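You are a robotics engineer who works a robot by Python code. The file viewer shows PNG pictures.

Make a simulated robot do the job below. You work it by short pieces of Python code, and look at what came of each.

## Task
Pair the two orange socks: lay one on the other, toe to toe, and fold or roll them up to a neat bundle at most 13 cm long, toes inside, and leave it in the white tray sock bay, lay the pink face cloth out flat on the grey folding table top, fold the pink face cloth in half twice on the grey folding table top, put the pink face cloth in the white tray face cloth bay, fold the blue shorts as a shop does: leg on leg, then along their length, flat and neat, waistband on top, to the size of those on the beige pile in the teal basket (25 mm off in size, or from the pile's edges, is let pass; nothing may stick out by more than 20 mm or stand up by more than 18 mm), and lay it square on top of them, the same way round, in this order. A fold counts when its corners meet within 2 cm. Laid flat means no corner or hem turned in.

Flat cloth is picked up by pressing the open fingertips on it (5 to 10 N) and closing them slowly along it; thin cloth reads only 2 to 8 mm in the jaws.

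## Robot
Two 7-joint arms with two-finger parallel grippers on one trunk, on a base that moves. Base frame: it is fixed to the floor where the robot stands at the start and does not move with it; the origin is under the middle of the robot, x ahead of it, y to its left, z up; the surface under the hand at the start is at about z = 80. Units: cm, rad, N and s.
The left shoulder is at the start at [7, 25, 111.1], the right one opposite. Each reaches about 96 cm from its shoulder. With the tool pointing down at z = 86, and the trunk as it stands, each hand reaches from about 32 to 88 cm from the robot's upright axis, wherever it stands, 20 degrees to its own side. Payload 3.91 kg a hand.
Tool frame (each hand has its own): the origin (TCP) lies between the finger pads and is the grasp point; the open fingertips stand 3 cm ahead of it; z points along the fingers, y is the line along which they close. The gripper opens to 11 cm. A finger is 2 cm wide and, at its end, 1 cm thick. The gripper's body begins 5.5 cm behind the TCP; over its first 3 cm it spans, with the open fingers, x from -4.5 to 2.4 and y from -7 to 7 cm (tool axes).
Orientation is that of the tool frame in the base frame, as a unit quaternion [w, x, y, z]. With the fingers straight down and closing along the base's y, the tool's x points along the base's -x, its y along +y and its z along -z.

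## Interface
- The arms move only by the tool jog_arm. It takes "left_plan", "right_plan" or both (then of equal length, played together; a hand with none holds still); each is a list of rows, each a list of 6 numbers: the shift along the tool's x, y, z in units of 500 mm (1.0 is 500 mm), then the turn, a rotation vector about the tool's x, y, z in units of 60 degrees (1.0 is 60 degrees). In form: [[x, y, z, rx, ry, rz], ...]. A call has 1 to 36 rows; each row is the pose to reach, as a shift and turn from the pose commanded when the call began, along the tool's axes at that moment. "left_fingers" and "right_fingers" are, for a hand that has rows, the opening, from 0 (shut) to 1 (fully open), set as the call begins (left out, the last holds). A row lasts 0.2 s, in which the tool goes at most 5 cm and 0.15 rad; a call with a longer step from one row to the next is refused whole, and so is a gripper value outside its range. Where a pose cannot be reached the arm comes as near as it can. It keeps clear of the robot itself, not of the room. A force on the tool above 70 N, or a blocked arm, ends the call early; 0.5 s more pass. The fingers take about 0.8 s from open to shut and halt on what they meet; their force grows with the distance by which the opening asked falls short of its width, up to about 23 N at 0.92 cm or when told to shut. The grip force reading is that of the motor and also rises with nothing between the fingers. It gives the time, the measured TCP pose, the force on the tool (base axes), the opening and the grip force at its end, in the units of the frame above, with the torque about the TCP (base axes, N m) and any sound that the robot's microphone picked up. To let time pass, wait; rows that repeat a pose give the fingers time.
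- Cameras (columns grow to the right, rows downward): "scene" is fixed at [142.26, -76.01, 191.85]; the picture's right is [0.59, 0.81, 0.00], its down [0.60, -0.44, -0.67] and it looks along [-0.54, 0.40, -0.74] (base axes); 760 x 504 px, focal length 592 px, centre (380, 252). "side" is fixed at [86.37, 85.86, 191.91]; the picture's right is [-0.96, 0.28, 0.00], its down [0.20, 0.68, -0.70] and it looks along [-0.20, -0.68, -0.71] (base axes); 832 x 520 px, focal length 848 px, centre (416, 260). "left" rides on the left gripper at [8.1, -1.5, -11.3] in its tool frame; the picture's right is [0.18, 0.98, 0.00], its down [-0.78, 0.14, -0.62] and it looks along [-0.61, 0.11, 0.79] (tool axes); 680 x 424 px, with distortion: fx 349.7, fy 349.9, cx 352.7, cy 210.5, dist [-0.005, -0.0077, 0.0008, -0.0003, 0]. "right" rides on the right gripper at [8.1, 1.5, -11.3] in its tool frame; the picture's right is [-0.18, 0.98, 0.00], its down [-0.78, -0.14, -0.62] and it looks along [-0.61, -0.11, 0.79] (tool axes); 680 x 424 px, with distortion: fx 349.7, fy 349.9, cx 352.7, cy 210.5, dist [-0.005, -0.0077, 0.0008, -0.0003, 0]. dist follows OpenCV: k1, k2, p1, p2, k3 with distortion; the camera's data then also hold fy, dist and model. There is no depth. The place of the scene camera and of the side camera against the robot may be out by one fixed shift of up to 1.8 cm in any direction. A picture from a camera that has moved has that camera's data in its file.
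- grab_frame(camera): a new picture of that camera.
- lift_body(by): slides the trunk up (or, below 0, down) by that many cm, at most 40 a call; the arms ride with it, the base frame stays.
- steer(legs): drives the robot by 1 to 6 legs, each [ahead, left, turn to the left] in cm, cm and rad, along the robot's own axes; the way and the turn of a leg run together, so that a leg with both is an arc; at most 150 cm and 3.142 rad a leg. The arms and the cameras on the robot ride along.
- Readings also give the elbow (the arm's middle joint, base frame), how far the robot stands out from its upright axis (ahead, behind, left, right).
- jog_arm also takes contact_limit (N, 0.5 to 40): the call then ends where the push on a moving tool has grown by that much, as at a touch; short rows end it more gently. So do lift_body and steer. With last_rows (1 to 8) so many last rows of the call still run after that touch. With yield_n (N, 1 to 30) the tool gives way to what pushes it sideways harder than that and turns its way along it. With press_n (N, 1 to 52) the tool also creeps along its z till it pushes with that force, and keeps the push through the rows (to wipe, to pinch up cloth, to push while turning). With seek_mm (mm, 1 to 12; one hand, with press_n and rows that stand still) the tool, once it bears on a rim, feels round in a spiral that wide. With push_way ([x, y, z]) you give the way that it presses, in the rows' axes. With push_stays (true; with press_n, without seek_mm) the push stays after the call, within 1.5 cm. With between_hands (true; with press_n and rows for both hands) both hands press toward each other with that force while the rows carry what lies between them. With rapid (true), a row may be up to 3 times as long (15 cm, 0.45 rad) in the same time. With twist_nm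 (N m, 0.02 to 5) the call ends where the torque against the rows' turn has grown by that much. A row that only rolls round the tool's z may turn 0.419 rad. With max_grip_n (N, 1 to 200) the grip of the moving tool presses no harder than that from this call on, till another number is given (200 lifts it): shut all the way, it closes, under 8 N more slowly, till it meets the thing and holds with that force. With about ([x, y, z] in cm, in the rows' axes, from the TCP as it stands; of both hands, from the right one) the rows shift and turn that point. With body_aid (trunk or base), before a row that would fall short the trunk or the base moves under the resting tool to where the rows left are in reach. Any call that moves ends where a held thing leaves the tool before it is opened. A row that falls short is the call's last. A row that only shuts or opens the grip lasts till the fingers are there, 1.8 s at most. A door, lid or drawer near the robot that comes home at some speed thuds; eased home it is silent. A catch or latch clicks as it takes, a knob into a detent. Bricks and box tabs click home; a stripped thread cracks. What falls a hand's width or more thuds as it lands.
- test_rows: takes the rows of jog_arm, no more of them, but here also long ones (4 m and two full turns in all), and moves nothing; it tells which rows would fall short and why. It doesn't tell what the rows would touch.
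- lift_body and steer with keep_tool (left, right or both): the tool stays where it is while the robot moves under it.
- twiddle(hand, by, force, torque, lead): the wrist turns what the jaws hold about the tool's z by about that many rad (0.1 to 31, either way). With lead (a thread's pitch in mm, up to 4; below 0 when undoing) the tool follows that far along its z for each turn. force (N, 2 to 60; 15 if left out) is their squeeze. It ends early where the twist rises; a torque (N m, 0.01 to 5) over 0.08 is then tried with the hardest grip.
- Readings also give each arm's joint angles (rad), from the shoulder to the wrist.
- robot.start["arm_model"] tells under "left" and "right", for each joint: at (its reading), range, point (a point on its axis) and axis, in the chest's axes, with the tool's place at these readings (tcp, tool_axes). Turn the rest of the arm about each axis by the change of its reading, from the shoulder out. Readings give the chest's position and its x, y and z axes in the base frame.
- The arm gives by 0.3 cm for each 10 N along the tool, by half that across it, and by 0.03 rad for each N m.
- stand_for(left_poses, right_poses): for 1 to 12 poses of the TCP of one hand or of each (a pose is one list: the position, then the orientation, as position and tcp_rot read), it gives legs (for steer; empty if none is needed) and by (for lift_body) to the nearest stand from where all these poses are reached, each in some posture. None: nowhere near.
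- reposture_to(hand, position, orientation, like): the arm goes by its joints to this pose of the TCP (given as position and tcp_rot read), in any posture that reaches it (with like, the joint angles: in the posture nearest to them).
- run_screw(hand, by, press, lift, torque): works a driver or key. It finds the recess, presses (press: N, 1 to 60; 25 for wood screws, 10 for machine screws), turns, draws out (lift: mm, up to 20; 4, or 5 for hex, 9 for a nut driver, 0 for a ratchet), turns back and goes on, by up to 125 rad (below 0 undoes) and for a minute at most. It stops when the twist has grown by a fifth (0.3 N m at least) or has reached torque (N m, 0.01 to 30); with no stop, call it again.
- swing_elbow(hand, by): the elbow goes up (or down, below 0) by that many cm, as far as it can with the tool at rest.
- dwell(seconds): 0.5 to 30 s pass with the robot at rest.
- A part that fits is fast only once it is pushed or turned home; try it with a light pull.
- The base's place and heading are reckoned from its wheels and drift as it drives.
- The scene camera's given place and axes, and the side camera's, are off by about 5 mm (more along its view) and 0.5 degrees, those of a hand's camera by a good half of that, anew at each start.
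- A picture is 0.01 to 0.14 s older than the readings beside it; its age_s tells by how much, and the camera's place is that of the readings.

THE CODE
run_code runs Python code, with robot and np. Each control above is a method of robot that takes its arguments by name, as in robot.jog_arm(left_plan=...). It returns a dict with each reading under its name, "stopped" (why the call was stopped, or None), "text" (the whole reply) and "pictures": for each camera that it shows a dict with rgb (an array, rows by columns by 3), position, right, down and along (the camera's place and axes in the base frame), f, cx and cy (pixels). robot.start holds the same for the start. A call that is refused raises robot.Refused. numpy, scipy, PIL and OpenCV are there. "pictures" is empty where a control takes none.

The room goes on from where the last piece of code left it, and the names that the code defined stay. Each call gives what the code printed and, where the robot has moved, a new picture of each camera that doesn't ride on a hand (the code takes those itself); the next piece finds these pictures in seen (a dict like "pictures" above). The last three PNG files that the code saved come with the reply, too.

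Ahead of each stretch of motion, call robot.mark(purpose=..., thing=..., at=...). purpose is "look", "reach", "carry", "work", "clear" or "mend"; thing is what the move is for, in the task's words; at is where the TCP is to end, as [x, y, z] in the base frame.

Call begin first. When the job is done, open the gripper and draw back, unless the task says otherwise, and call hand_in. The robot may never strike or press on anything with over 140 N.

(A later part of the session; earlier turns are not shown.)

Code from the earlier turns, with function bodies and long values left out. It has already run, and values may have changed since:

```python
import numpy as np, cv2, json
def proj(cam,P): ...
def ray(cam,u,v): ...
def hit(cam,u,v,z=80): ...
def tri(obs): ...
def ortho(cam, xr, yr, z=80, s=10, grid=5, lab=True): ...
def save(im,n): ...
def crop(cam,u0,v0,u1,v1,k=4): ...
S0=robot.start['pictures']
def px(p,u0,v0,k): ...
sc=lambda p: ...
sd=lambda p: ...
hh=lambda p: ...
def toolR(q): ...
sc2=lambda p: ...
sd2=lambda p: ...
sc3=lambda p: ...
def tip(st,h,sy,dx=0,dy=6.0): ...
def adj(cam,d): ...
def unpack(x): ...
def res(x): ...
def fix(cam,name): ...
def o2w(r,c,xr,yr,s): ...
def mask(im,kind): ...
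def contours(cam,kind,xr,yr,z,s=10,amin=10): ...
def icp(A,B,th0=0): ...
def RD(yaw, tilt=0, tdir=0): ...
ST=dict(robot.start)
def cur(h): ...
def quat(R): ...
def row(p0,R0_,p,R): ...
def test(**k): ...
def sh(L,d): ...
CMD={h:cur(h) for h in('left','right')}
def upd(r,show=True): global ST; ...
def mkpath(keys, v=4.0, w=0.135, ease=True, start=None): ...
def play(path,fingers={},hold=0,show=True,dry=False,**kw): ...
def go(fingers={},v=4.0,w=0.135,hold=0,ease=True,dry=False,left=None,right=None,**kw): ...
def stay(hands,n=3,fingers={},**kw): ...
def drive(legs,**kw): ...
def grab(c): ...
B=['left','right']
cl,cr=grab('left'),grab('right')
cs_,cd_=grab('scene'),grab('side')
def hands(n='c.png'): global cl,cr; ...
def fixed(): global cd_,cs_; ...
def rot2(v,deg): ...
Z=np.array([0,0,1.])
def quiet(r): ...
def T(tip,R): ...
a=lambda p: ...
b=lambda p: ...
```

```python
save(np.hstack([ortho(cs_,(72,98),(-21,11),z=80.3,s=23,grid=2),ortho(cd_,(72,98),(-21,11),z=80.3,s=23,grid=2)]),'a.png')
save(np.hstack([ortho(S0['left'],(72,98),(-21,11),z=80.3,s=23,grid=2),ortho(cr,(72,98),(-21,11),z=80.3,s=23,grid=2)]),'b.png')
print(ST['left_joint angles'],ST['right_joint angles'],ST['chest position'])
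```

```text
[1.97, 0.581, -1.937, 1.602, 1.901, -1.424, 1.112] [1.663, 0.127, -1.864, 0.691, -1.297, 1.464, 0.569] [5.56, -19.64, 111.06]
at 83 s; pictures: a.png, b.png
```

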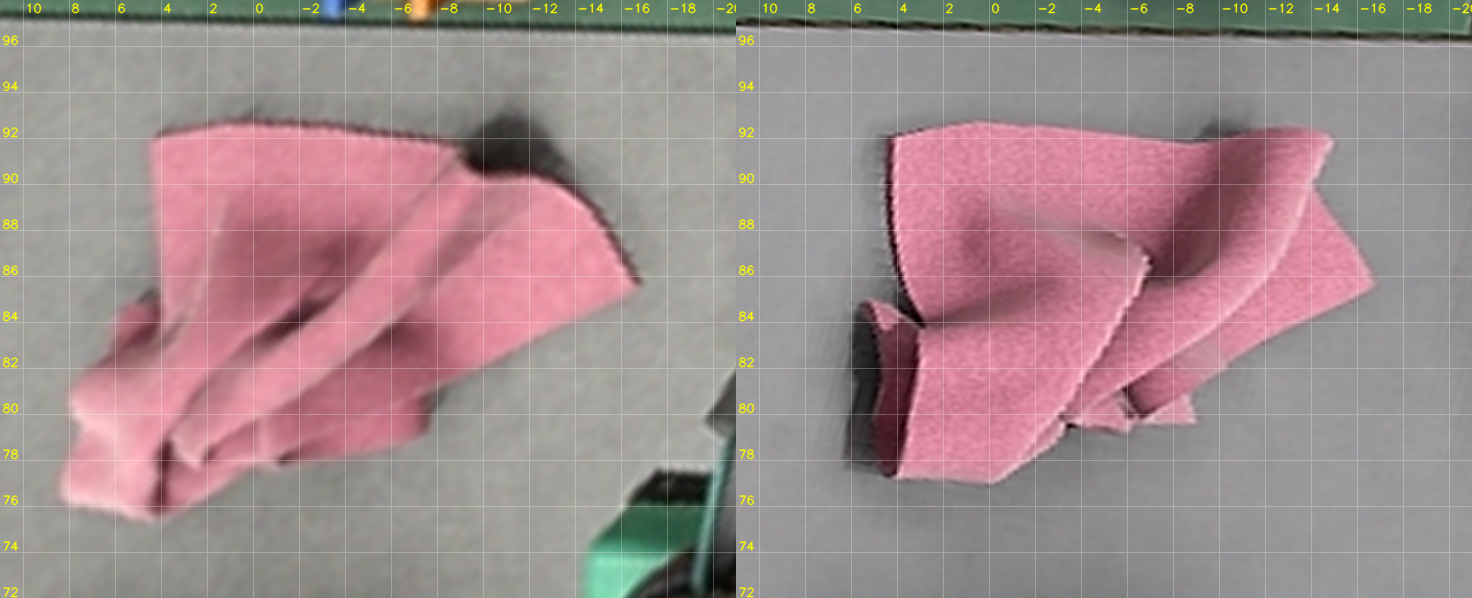

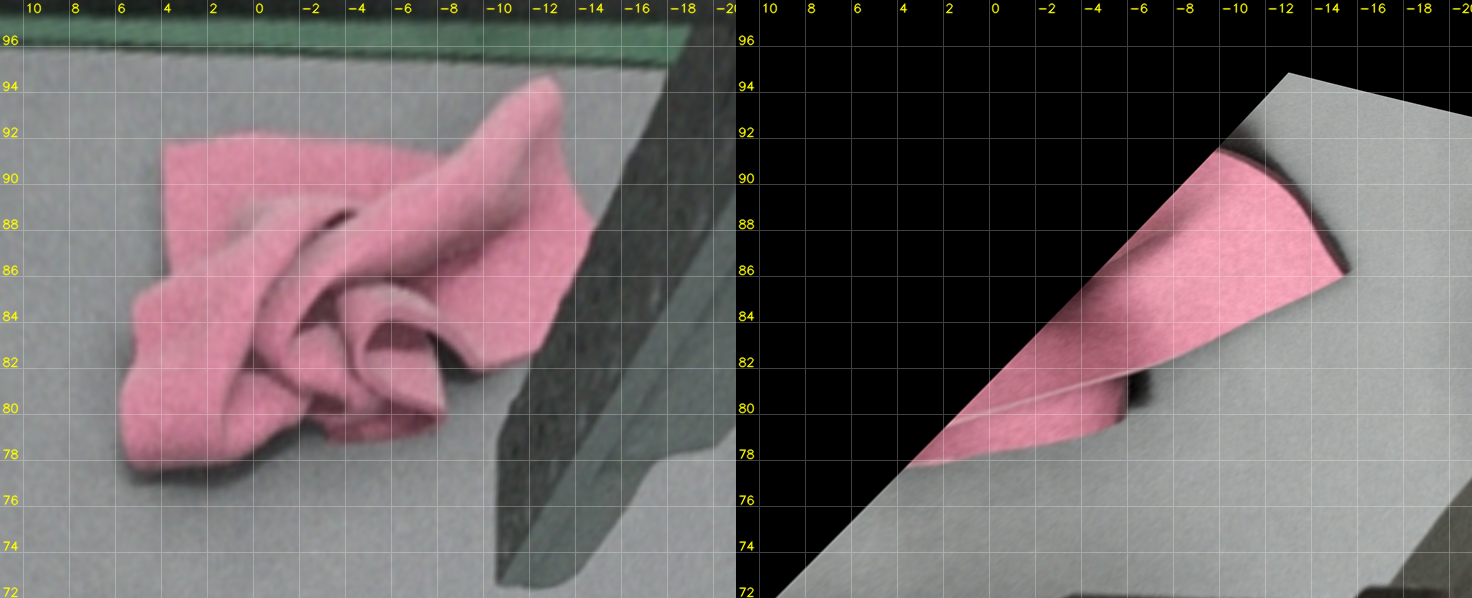

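```python
def ftip(h,cam,k=6,box=(260,100,440,200)):
    p,R=cur(h); w=ST[h+'_grip_width']/2
    im=crop(cam,*box,k)
    for s in(1,-1):
        pts=[p+R@np.array([x,s*y,3]) for x,y in((1,w),(1,w+1),(-1,w+1),(-1,w))]
        uv=(proj(cam,np.array(pts))-box[:2]+.5)*k
        cv2.polylines(im,[uv.round().astype(np.int32)],True,(255,255,0),1,cv2.LINE_AA)
    return im
save(np.vstack([ftip('left',cl),ftip('right',cr)]),'a.png')
cL=np.array([92.05,4.3,0]); cR=np.array([85.7,-16.5,0])
diL=np.array([-.65,-.76,0]); diR=np.array([.2,.98,0])
for d in [(0,0,0),(4,0,0),(7,0,0),(5,6,0)]:
    print(d)
    test(left=sh([(cL+diL*2.8+Z*89,RD(-40)),(cL+diL*2.8+Z*83,RD(-40))],d),right=sh([(cR+diR*2.8+Z*89,RD(-191)),(cR+diR*2.8+Z*83,RD(-191))],d))
```

```text
(0, 0, 0)
left hand would fall short: row 1, 2 (row 1: the arm is stretched; short by 1.1 cm and 0.035 rad; no clear posture reaches the last pose from here; it does with the base 10.0 cm ahead and 0.0 to the left; it does with the tool turned by [0.052, -0.524, 0.0] rad about the base axes; with body_aid the robot looks for a place from which the rows are in reach)
right hand would fall short: row 1, 2 (row 1: joint 4 at its end (1 is at the shoulder); short by 7.8 cm and 0.07 rad; no clear posture reaches the last pose from here; it does with the base 10.0 cm ahead and 0.0 to the left and the trunk moved by -15.0; with body_aid the robot looks for a place from which the rows are in reach)
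(4, 0, 0)
every row is in reach
(7, 0, 0)
every row is in reach
(5, 6, 0)
every row is in reach
at 83 s; pictures: scene, side, a.png
```

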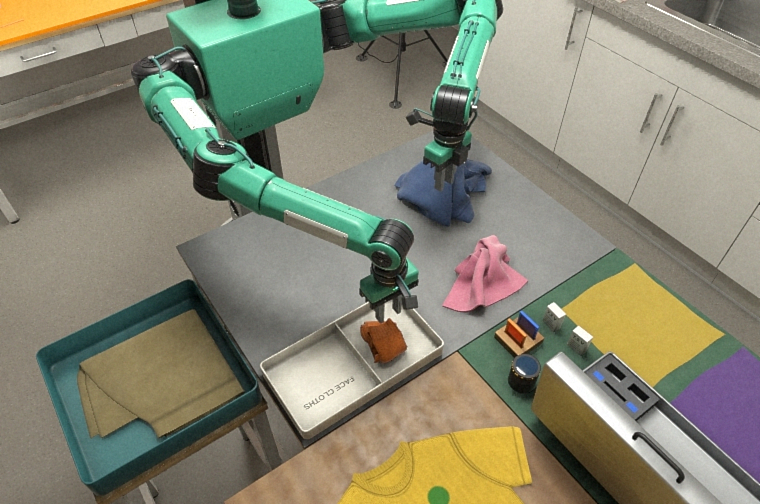

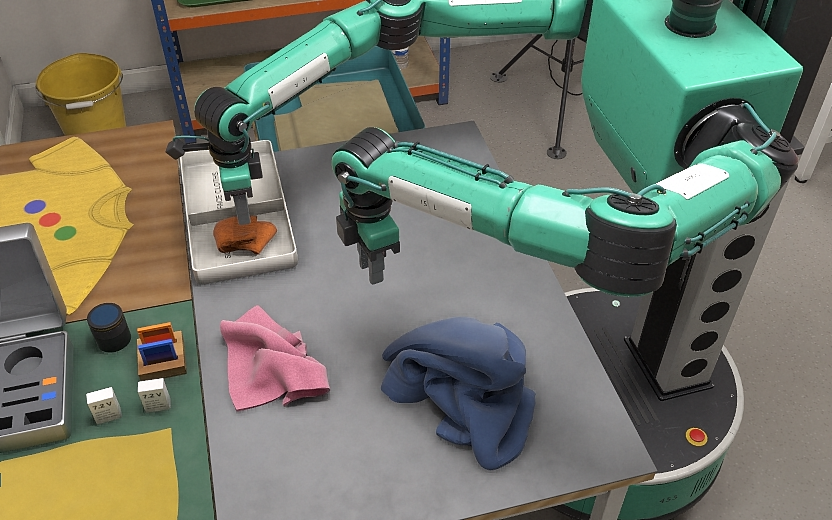

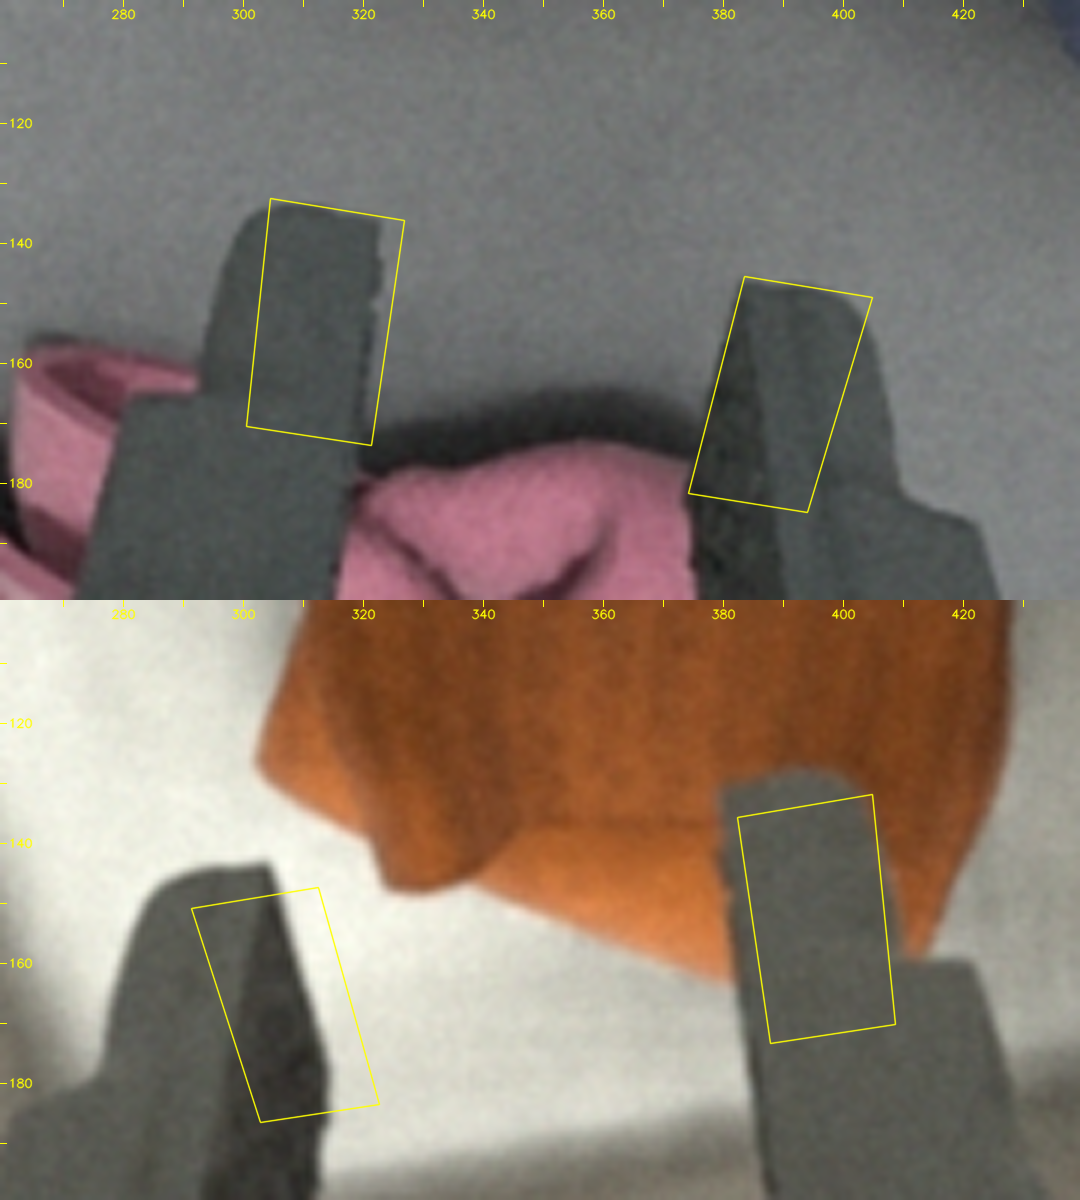

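```python
HOFF={'left':(-2,0.7),'right':(-5.5,-4.5)}
def grab(c):
    cam=robot.grab_frame(camera=c)['pictures'][c]
    if c in('scene','side'): return fix(cam,c)
    cam=dict(cam); du,dv=HOFF[c]
    cam['position']=cam['position']-(cam['right']*du+cam['down']*dv)*15.7/350
    return cam
robot.mark(purpose='reach',thing='far corners of the pink face cloth',at=list(cR+diR*3.2+Z*85))
drive([[5,0,0]])
K=dict(left=[((83,0,98),RD(-20)),(cL+diL*3.2+Z*91,RD(-38)),(cL+diL*3.2+Z*85.5,RD(-40))],right=[((87,-21,92),RD(-187)),(cR+diR*3.2+Z*89,RD(-191)),(cR+diR*3.2+Z*85.5,RD(-191))])
r=go(**K,dry=True)
if 'every row' in r['text']:
    go(**K,fingers=dict(left=3.2,right=3.2))
    hands()
    save(np.hstack([ortho(cl,(82,98),(-6,10),z=80.25,s=40,grid=1),ortho(cr,(78,94),(-22,-6),z=80.4,s=40,grid=1)]),'a.png')
```

```text
t=84.7 stopped=None
 left p=[72.88, -3.05, 99.93] F=[0.0, -0.3, 0.0] w=2.6 g=0.0
 right p=[89.93, -31.07, 91.53] F=[0.8, 0.1, -0.3] w=3.2 g=0.0
[10.06, -19.8, -0.005] [10.52, -19.66, 111.03]
10 rows: every row is in reach
t=87.3 stopped=None
 left p=[90.04, 1.88, 85.42] F=[0.1, -0.1, 0.1] w=3.2 g=0.0
 right p=[86.5, -13.24, 85.44] F=[0.5, 0.0, -0.4] w=3.2 g=0.0
  note: ["left joints allow a turn about the tool's z of: [2.618, -3.316]", "right joints allow a turn about the tool's z of: [2.094, -3.84]"]
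at 87 s; pictures: scene, side, c.png, a.png
```

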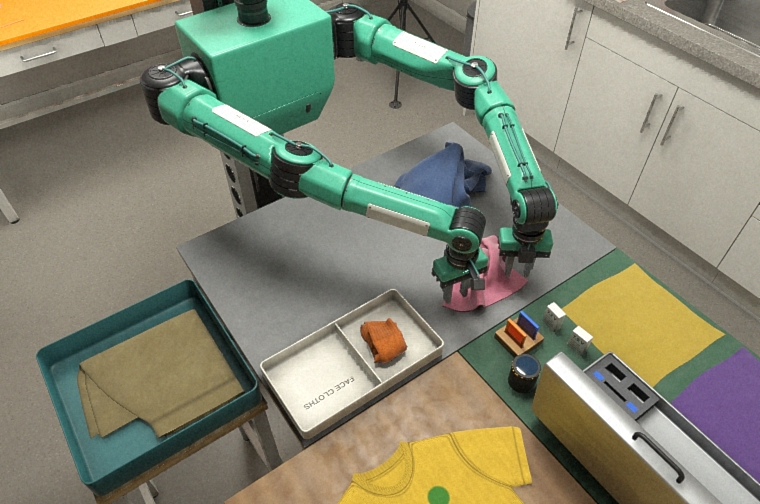

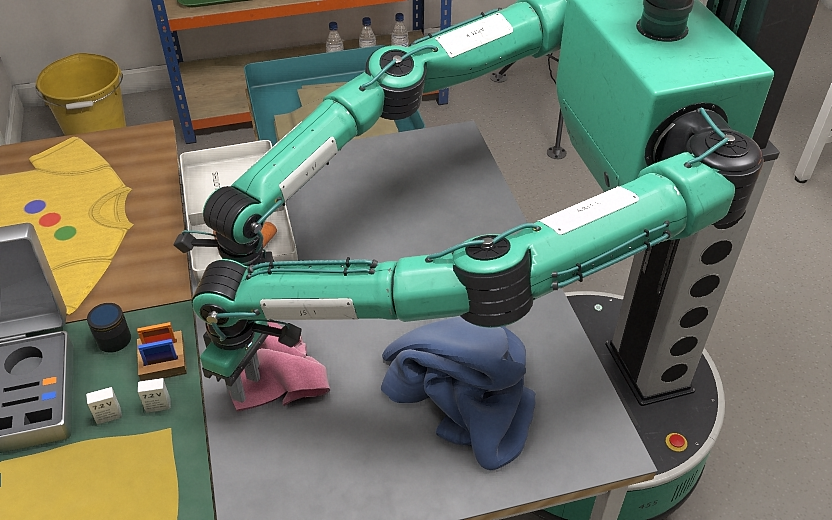

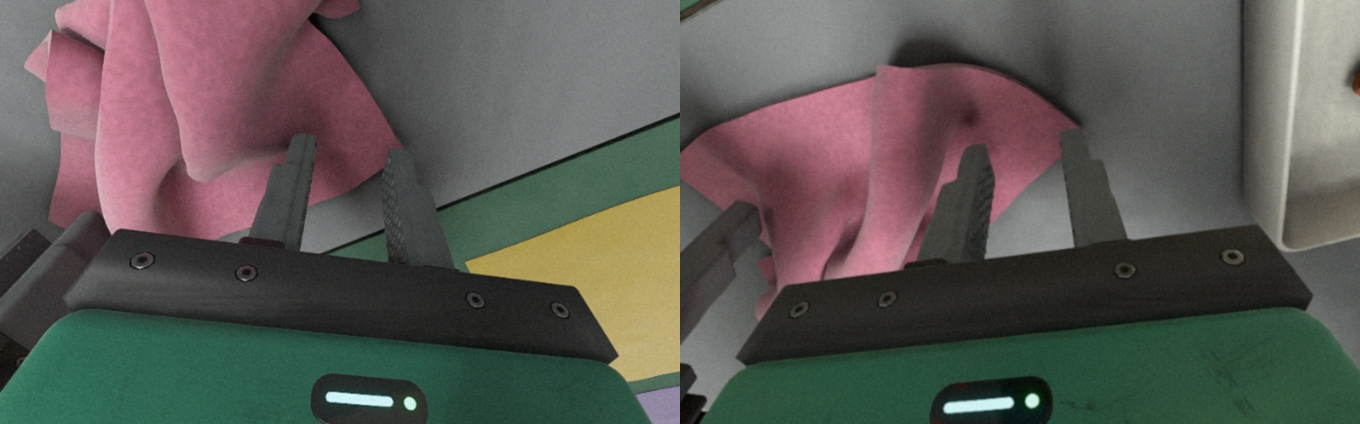

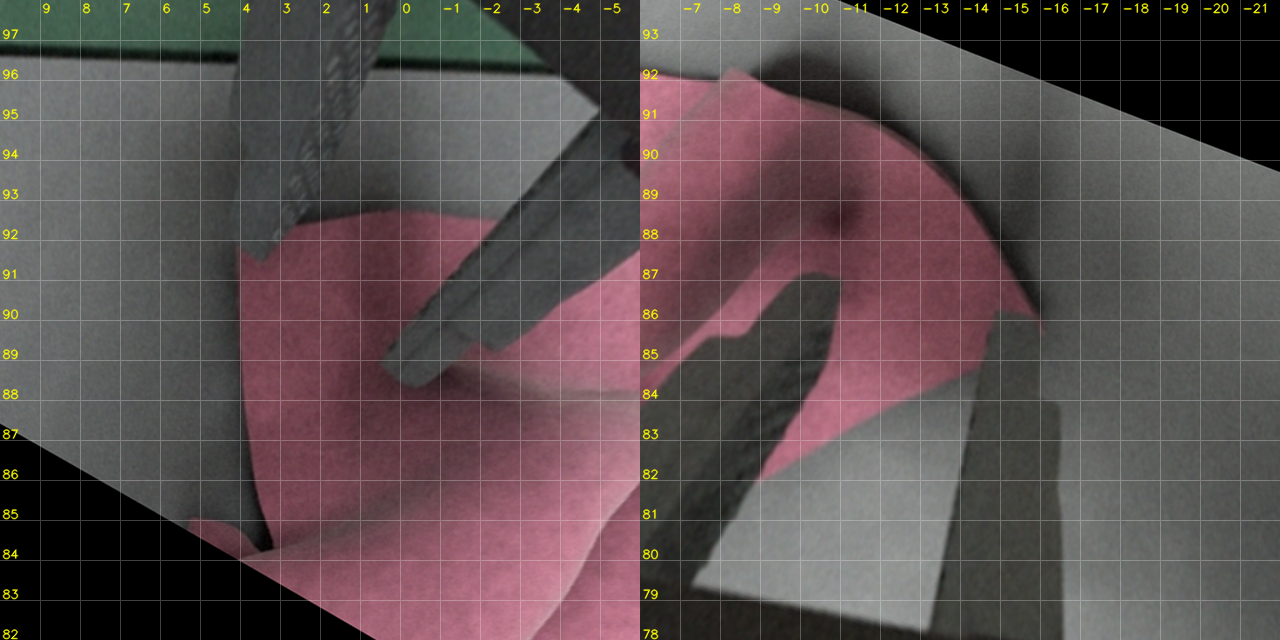

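```python
cL=np.array([92.1,4.1,0]); cR=np.array([85.8,-16.1,0])
def pinch(hs,shift={},n=None,F=7,npress=5):
    stay(hs,npress,press_n=F,push_stays=True)
    w=max(ST[h+'_grip_width'] for h in hs)
    n=n or int(np.ceil((w-0.5)/0.29))
    path={h:[(CMD[h][0]+np.array(shift.get(h,(0,0,0)),float)*(i+1)/n,CMD[h][1]) for i in range(n)] for h in hs}
    return play(path,fingers={h:0 for h in hs},press_n=F,max_grip_n=7)
go(left=[(cL+diL*3.2+Z*83.45,RD(-40))],right=[(cR+diR*3.2+Z*83.7,RD(-191))],v=1.2)
pinch(B)
hands()
save(np.hstack([crop(cl,240,60,460,240,3),crop(cr,240,60,460,240,3)]),'a.png')
```

```text
t=89.1 stopped=None
 left p=[90.15, 1.71, 83.43] F=[0.2, -0.3, 0.1] w=3.2 g=0.2
 right p=[86.57, -12.98, 83.61] F=[0.4, 0.4, 0.5] w=3.2 g=0.1
  note: ["left joints allow a turn about the tool's z of: [2.618, -3.316]", "right joints allow a turn about the tool's z of: [2.094, -3.665]"]
t=90.4 stopped=None
 left p=[90.1, 1.68, 83.18] F=[0.8, -0.6, 6.8] w=3.2 g=0.0
 right p=[86.54, -12.94, 83.44] F=[-0.9, -0.4, 6.9] w=3.17 g=0.1
  note: ["left joints allow a turn about the tool's z of: [2.618, -3.316]", "right joints allow a turn about the tool's z of: [2.094, -3.665]"]
t=94.4 stopped=None
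 left p=[90.15, 1.71, 83.17] F=[-1.4, -0.1, 7.8] w=0.57 g=8.5
 right p=[86.49, -12.96, 83.46] F=[0.4, 0.5, 6.3] w=0.0 g=17.3
  note: ["left joints allow a turn about the tool's z of: [2.618, -3.316]", "right joints allow a turn about the tool's z of: [2.094, -3.665]"]
at 94 s; pictures: scene, side, c.png, a.png
```

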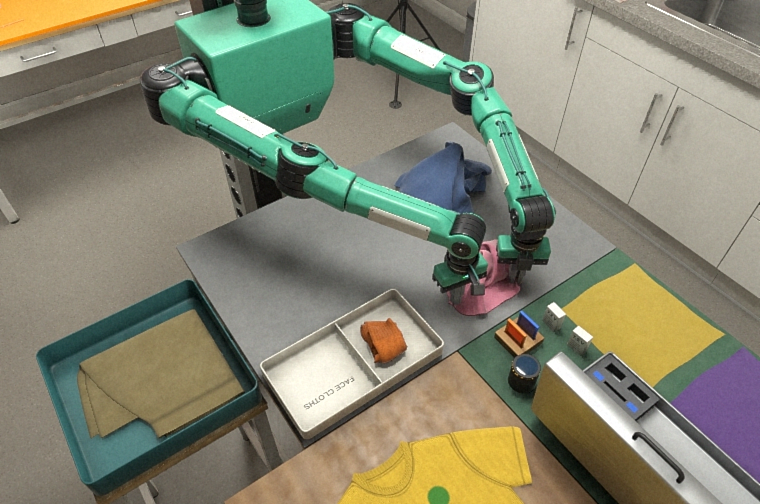

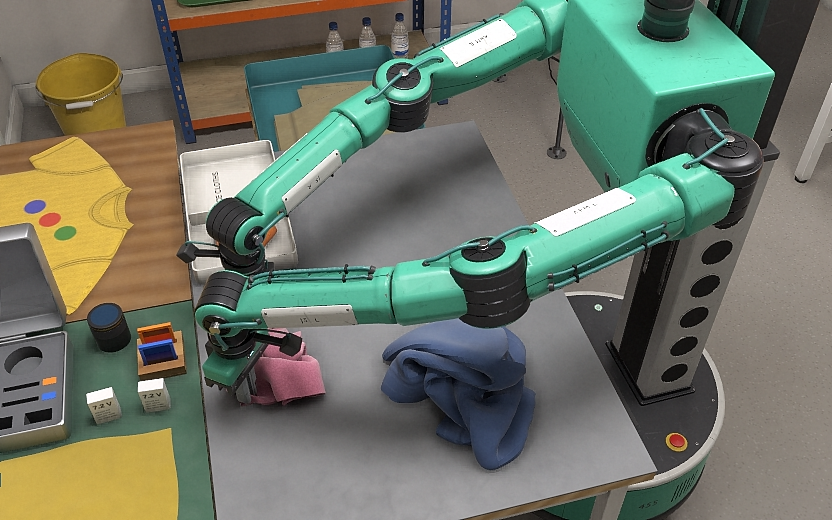

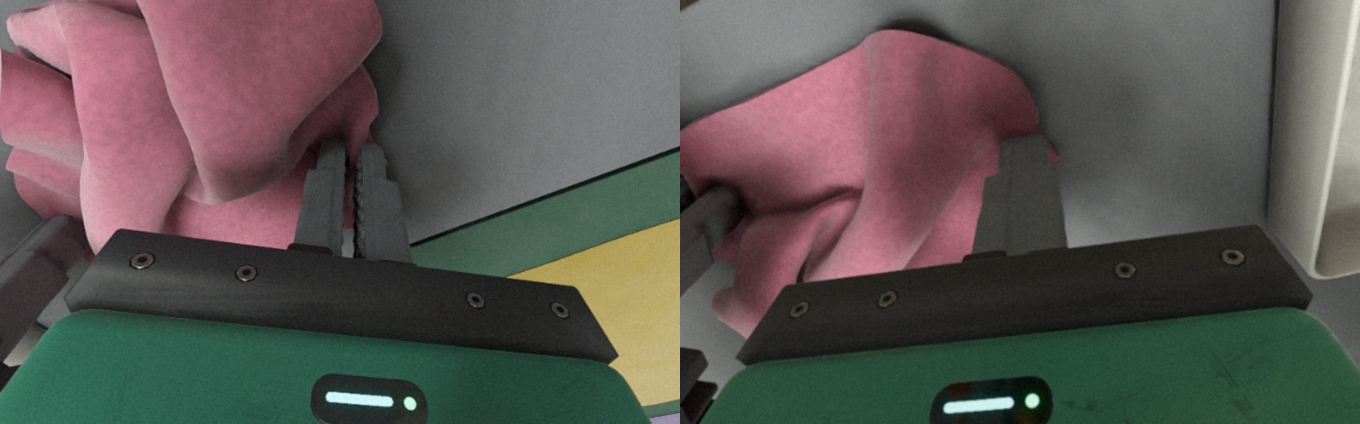

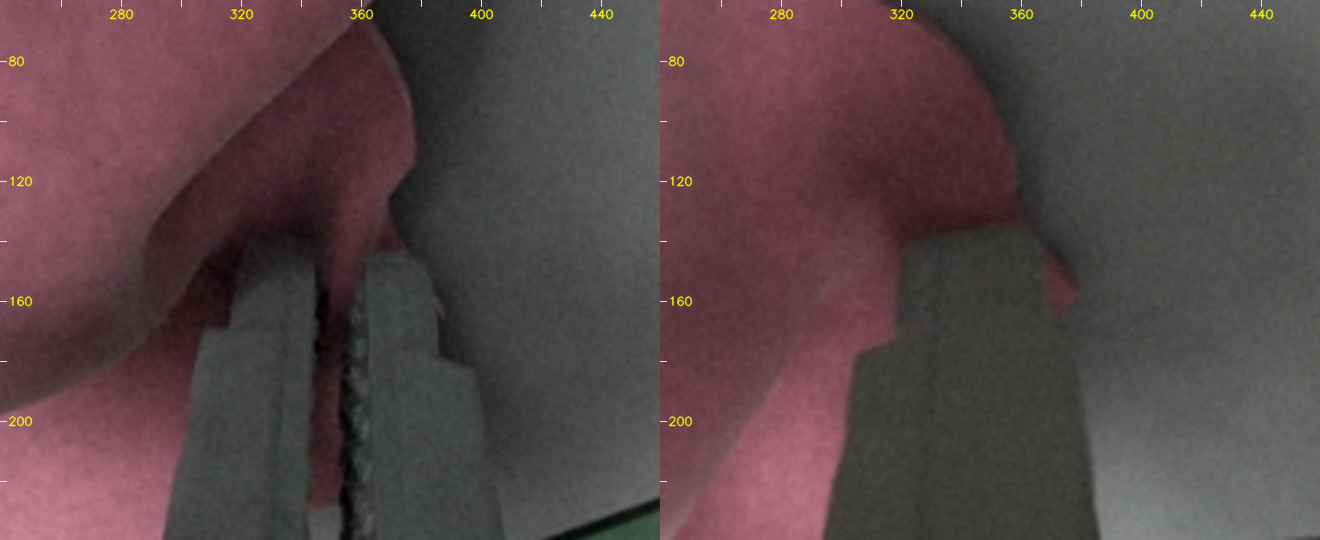

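```python
print(ST['right_wrist_torque'],ST['left_wrist_torque'],np.round(cur('right')[1][:,2],4),np.round(cur('left')[1][:,2],4))
robot.mark(purpose='mend',thing='right corner of the pink face cloth',at=list(cR+diR*4.8+Z*83.4))
p0,R_=CMD['right']
play({'right':[(p0+Z*1.2,R_)]},max_grip_n=200)
go(right=[(cR+diR*4.9+Z*84.6,RD(-191))],fingers=dict(right=3.6),v=1)
hands()
save(ortho(cr,(78,94),(-22,-6),z=80.4,s=40,grid=1),'a.png')
print(ST['right_wrist_torque'])
```

```text
[-0.01, 0.03, 0.0] [-0.02, 0.1, 0.0] [ 0.0038 -0.0024 -1.    ] [-4.4e-03 -5.0e-04 -1.0e+00]
t=95.7 stopped=stopped in row 1 (right hand): the held thing left the tool; the commanded pose is now the measured one
 left p=[90.2, 1.78, 83.23] F=[0.6, -0.4, 2.5] w=0.57 g=8.9
 right p=[86.5, -12.94, 84.34] F=[0.0, -0.1, -0.6] w=0.0 g=18.3
  note: ["right joints allow a turn about the tool's z of: [2.094, -3.665]", 'stopped in row 1 (right hand): the held thing left the tool; the commanded pose is now the measured one']
t=96.9 stopped=None
 left p=[90.19, 1.79, 83.22] F=[0.5, -0.7, 2.8] w=0.57 g=8.3
 right p=[86.71, -11.78, 84.53] F=[0.0, -0.2, -0.4] w=3.6 g=0.2
  note: ['right hand out of reach, approached as far as the arm can: row 3 (row 3: the arm is stretched; short by 0.4 cm and 0.0 rad)', "right joints allow a turn about the tool's z of: [0.524, -3.665]"]
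[0.02, -0.01, 0.0]
at 97 s; pictures: scene, side, c.png, a.png
```

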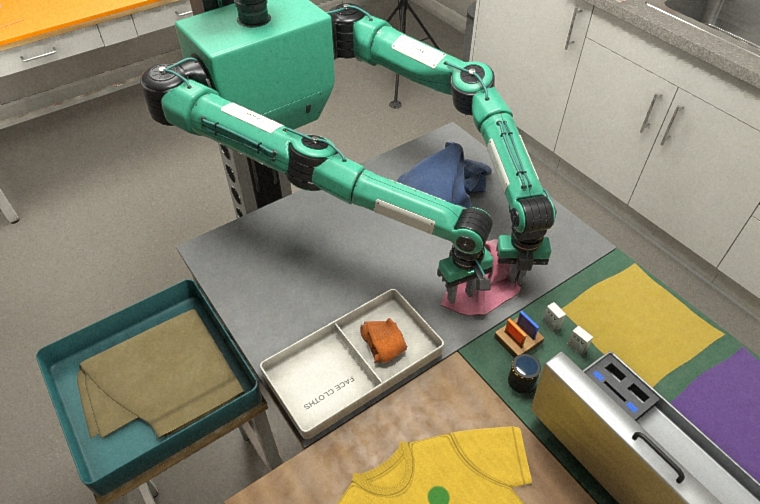

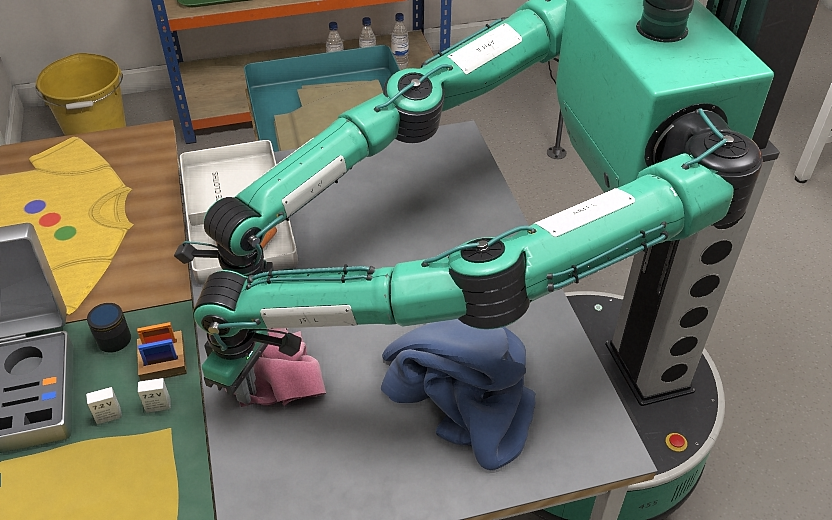

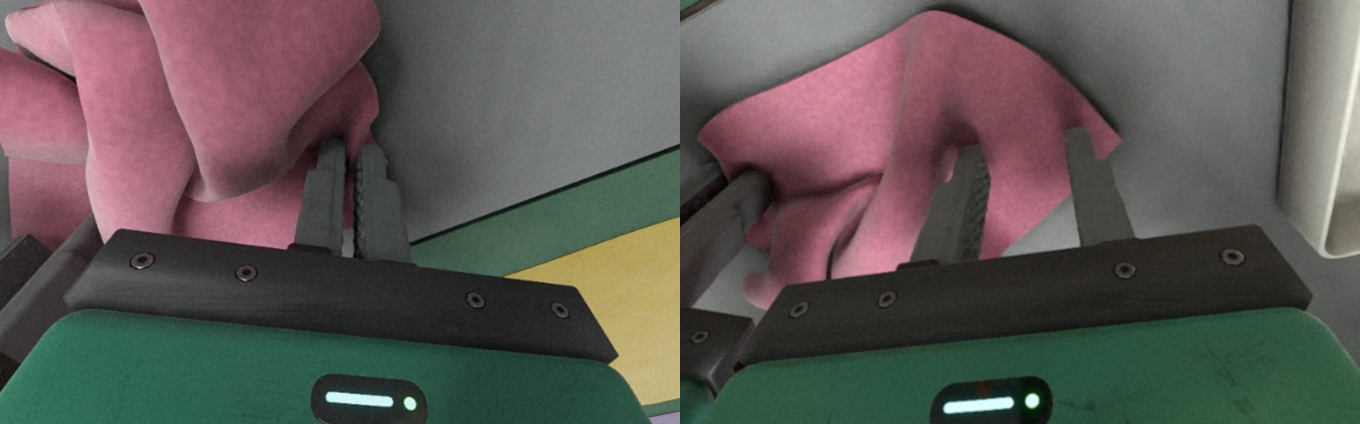

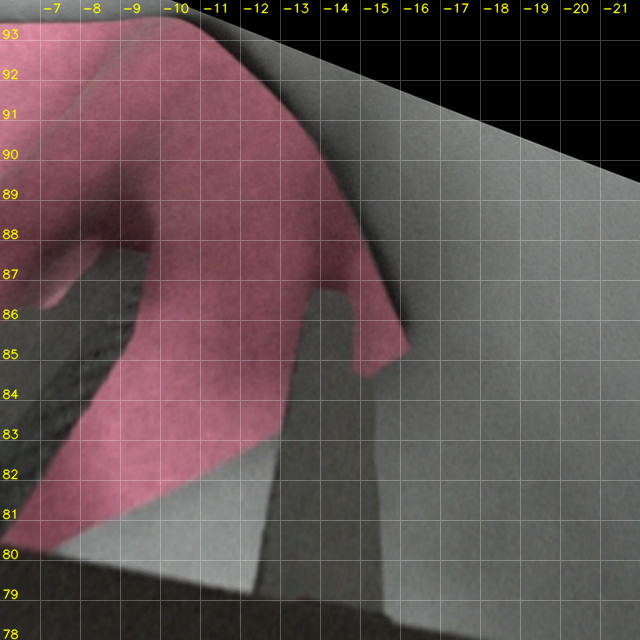

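```python
cR=np.array([85.3,-16.1,0]); diR=np.array([.22,.975,0])
go(right=[(cR+diR*3.5+Z*83.7,RD(-192))],v=1)
stay(['right'],5,press_n=8,push_stays=True)
print(ST['right_wrist_torque'],np.round(cur('right')[1][:,2],4))
hands()
save(crop(cr,240,60,460,240,4),'a.png')
```

```text
t=98.8 stopped=None
 left p=[90.19, 1.78, 83.22] F=[0.2, 0.0, 3.0] w=0.57 g=8.4
 right p=[85.84, -13.19, 83.62] F=[0.3, -0.2, 0.8] w=3.6 g=0.1
  note: ["right joints allow a turn about the tool's z of: [2.094, -3.84]"]
t=100.0 stopped=None
 left p=[90.16, 1.78, 83.23] F=[0.8, -0.4, 2.6] w=0.57 g=8.1
 right p=[85.88, -13.2, 83.42] F=[1.0, 0.3, 8.2] w=3.6 g=0.2
  note: ["right joints allow a turn about the tool's z of: [2.094, -3.84]"]
[0.06, 0.04, -0.01] [ 0.0062  0.0014 -1.    ]
at 100 s; pictures: scene, side, c.png, a.png
```

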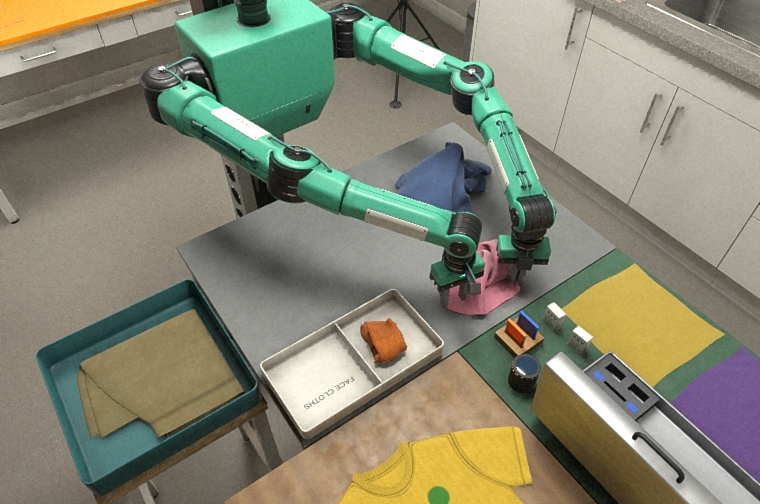

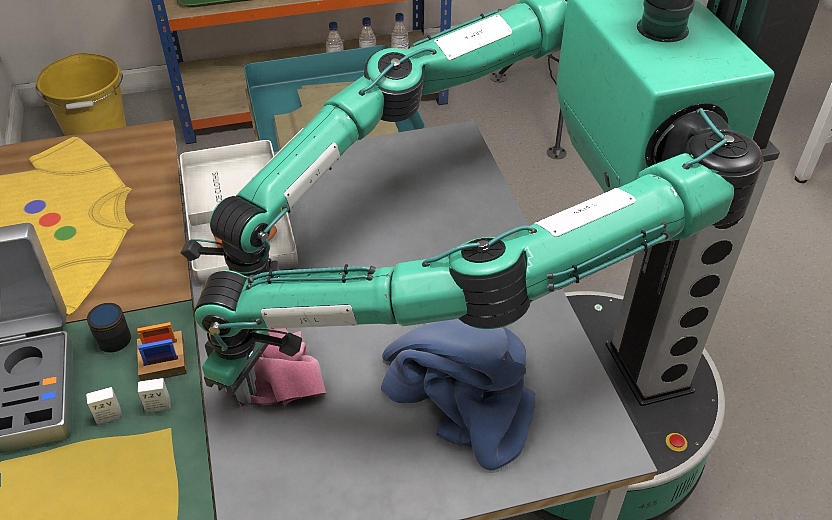

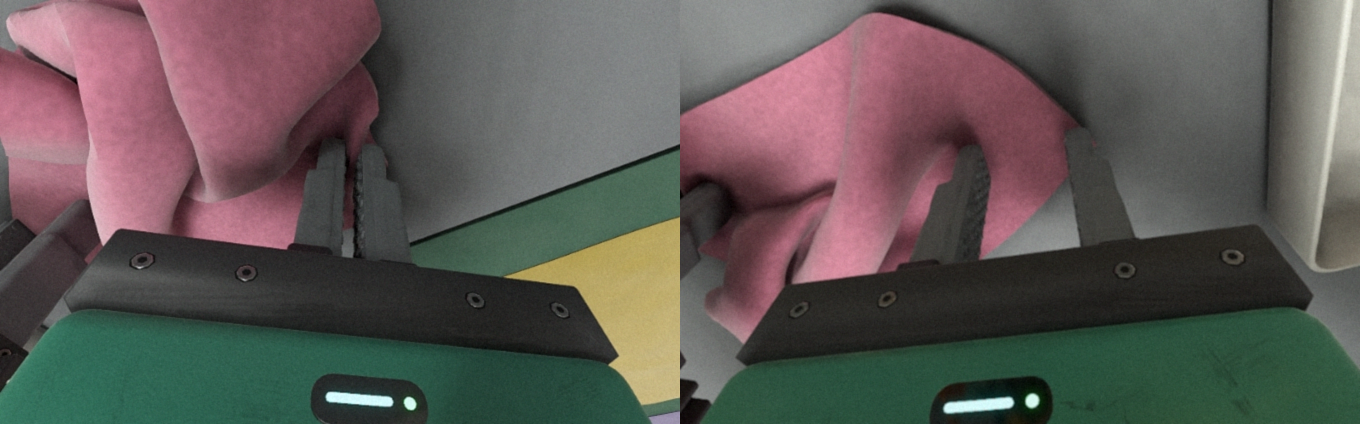

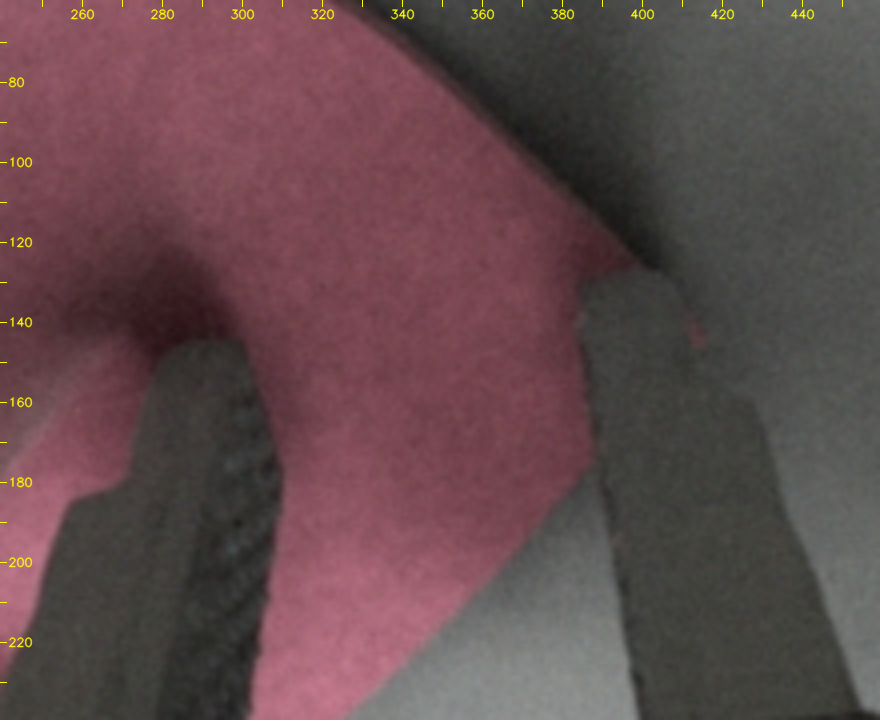

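```python
r=stay(['right'],11,fingers=dict(right=0),press_n=8,max_grip_n=7)
print(ST['right_wrist_torque'])
hands()
save(crop(cr,240,60,460,240,4),'a.png')
```

```text
t=104.6 stopped=None
 left p=[90.15, 1.78, 83.23] F=[0.6, -0.1, 2.3] w=0.57 g=8.3
 right p=[85.92, -13.2, 83.44] F=[0.5, 0.6, 8.0] w=0.45 g=7.5
  note: ["right joints allow a turn about the tool's z of: [2.094, -3.84]"]
[0.02, -0.02, 0.0]
at 105 s; pictures: scene, side, c.png, a.png
```

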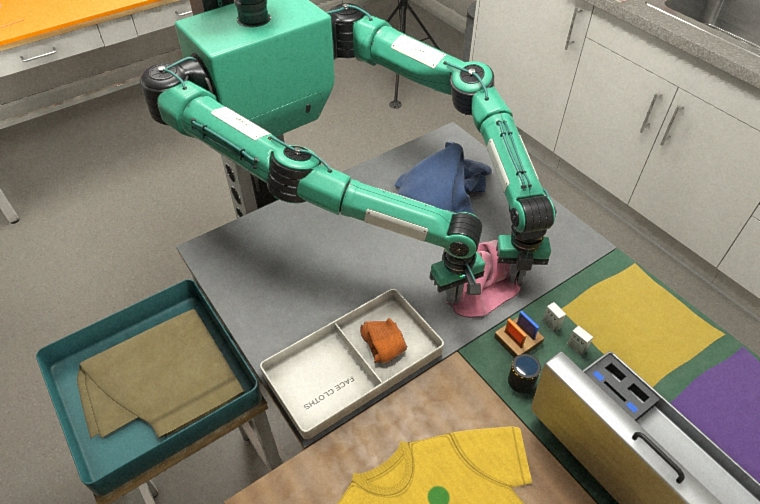

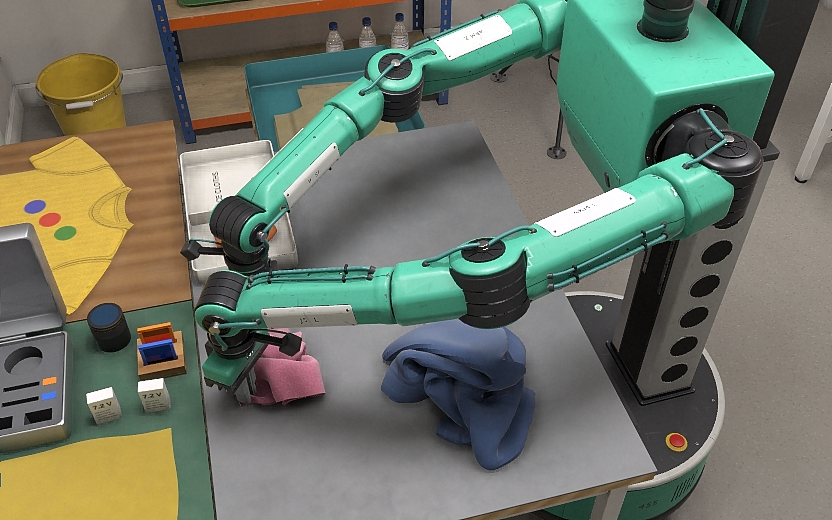

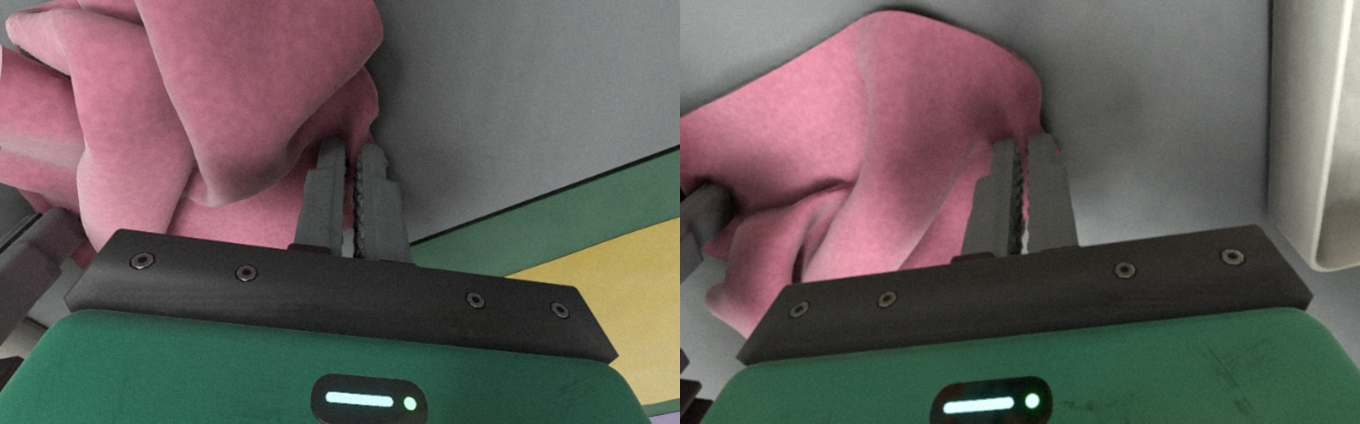

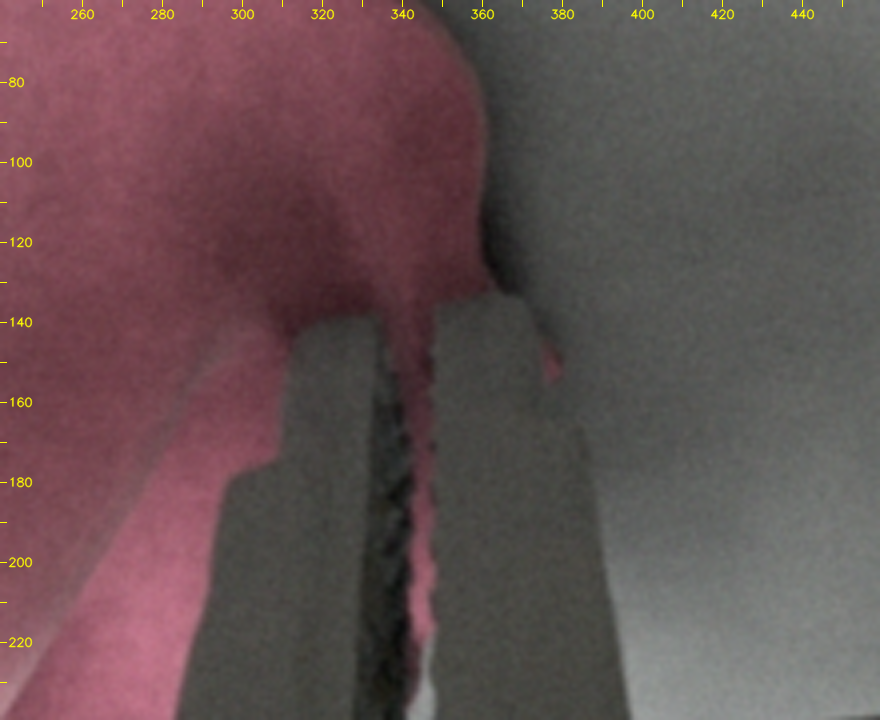

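```python
robot.mark(purpose='carry',thing='pink face cloth, to lay it flat',at=[52,-26,110])
K=dict(left=[((88.5,1.5,90),RD(-42)),((83,-1,103),RD(-45)),((74,-9,110),RD(-45)),((54,-17,110),RD(-45))],
       right=[((85,-15,90.2),RD(-175)),((81,-19.5,103.2),RD(-148)),((74,-28,110.2),RD(-138)),((54,-36,110.2),RD(-135))])
r=go(**K,dry=True,v=3.5)
if 'every row' in r['text']:
    go(**K,v=3.5,fingers=dict(left=0,right=0),max_grip_n=200)
    hands();fixed()
```

```text
19 rows: every row is in reach
t=109.5 stopped=None
 left p=[54.17, -17.3, 110.31] F=[0.4, -0.1, -0.1] w=0.47 g=22.8
 right p=[53.88, -35.87, 109.94] F=[0.2, -0.2, -0.5] w=0.3 g=22.8
  note: ["left joints allow a turn about the tool's z of: [3.84, -2.967]", "right joints allow a turn about the tool's z of: [2.967, -3.665]"]
at 111 s; pictures: scene, side, c.png
```

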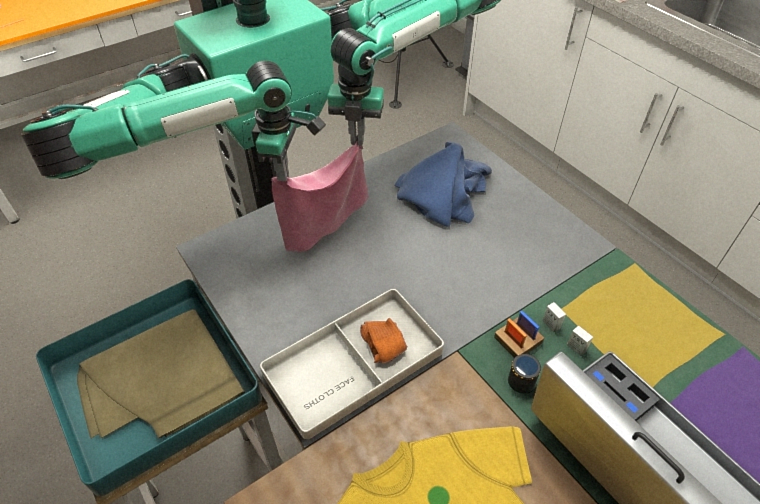

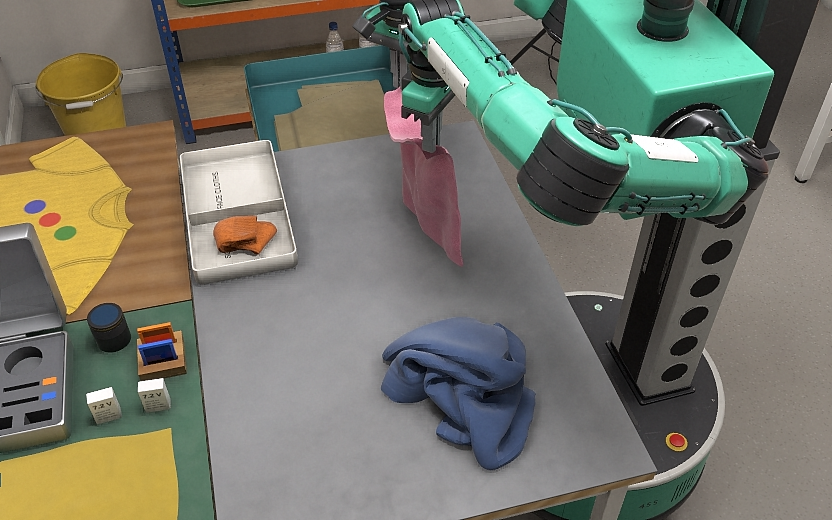

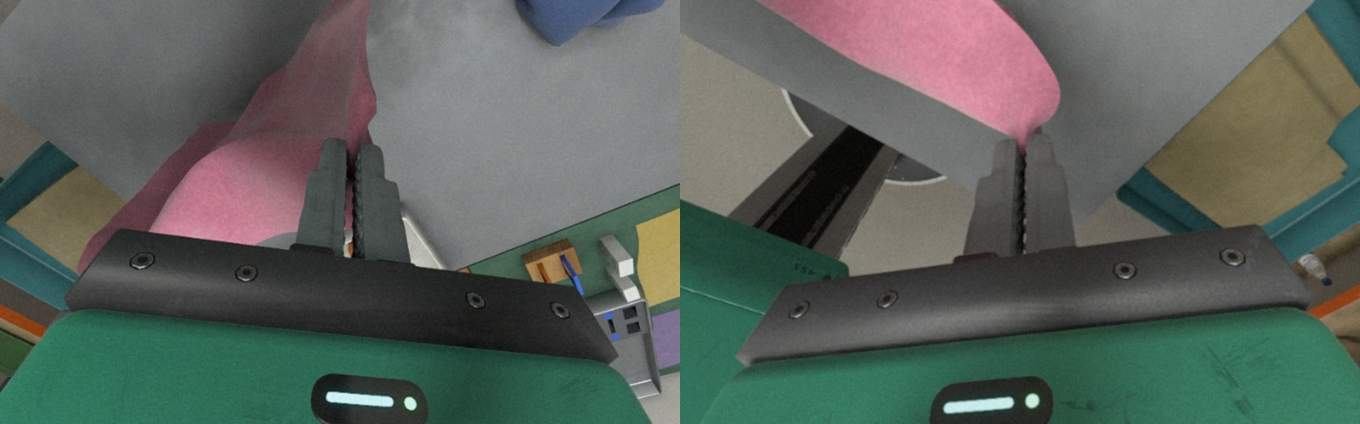

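```python
save(np.hstack([crop(cs_,255,130,385,265,6),crop(cd_,360,80,490,282,4)[:808].copy() if False else cv2.copyMakeBorder(crop(cd_,360,80,490,282,4),0,2,0,0,cv2.BORDER_CONSTANT)]),'a.png')
def vortho(cam,x,yr,zr,s=20,grid=2):
    ys=yr[0]+(np.arange(int((yr[1]-yr[0])*s))+.5)/s; zs=zr[1]-(np.arange(int((zr[1]-zr[0])*s))+.5)/s
    Zz,Y=np.meshgrid(zs,ys,indexing='ij')
    uv=proj(cam,np.stack([np.full_like(Y,x),Y,Zz],-1)).astype(np.float32)
    im=cv2.remap(np.ascontiguousarray(cam['rgb']),uv[...,0],uv[...,1],cv2.INTER_CUBIC); ov=im.copy()
    for z in np.arange(np.ceil(zr[0]/grid)*grid,zr[1],grid):
        r=int((zr[1]-z)*s); cv2.line(ov,(0,r),(im.shape[1],r),(255,255,255),1)
    for y in np.arange(np.ceil(yr[0]/grid)*grid,yr[1],grid):
        c=int((y-yr[0])*s); cv2.line(ov,(c,0),(c,im.shape[0]),(255,255,255),1)
    im=cv2.addWeighted(ov,.2,im,.8,0)
    for z in np.arange(np.ceil(zr[0]/grid)*grid,zr[1],grid): cv2.putText(im,'%g'%z,(2,int((zr[1]-z)*s)-2),0,.4,(255,255,0),1,cv2.LINE_AA)
    for y in np.arange(np.ceil(yr[0]/grid)*grid,yr[1],grid): cv2.putText(im,'%g'%y,(int((y-yr[0])*s)+2,12),0,.4,(255,255,0),1,cv2.LINE_AA)
    return im
save(vortho(cs_,54,(-46,-6),(76,112)),'b.png')
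```

```text
at 111 s; pictures: a.png, b.png
```

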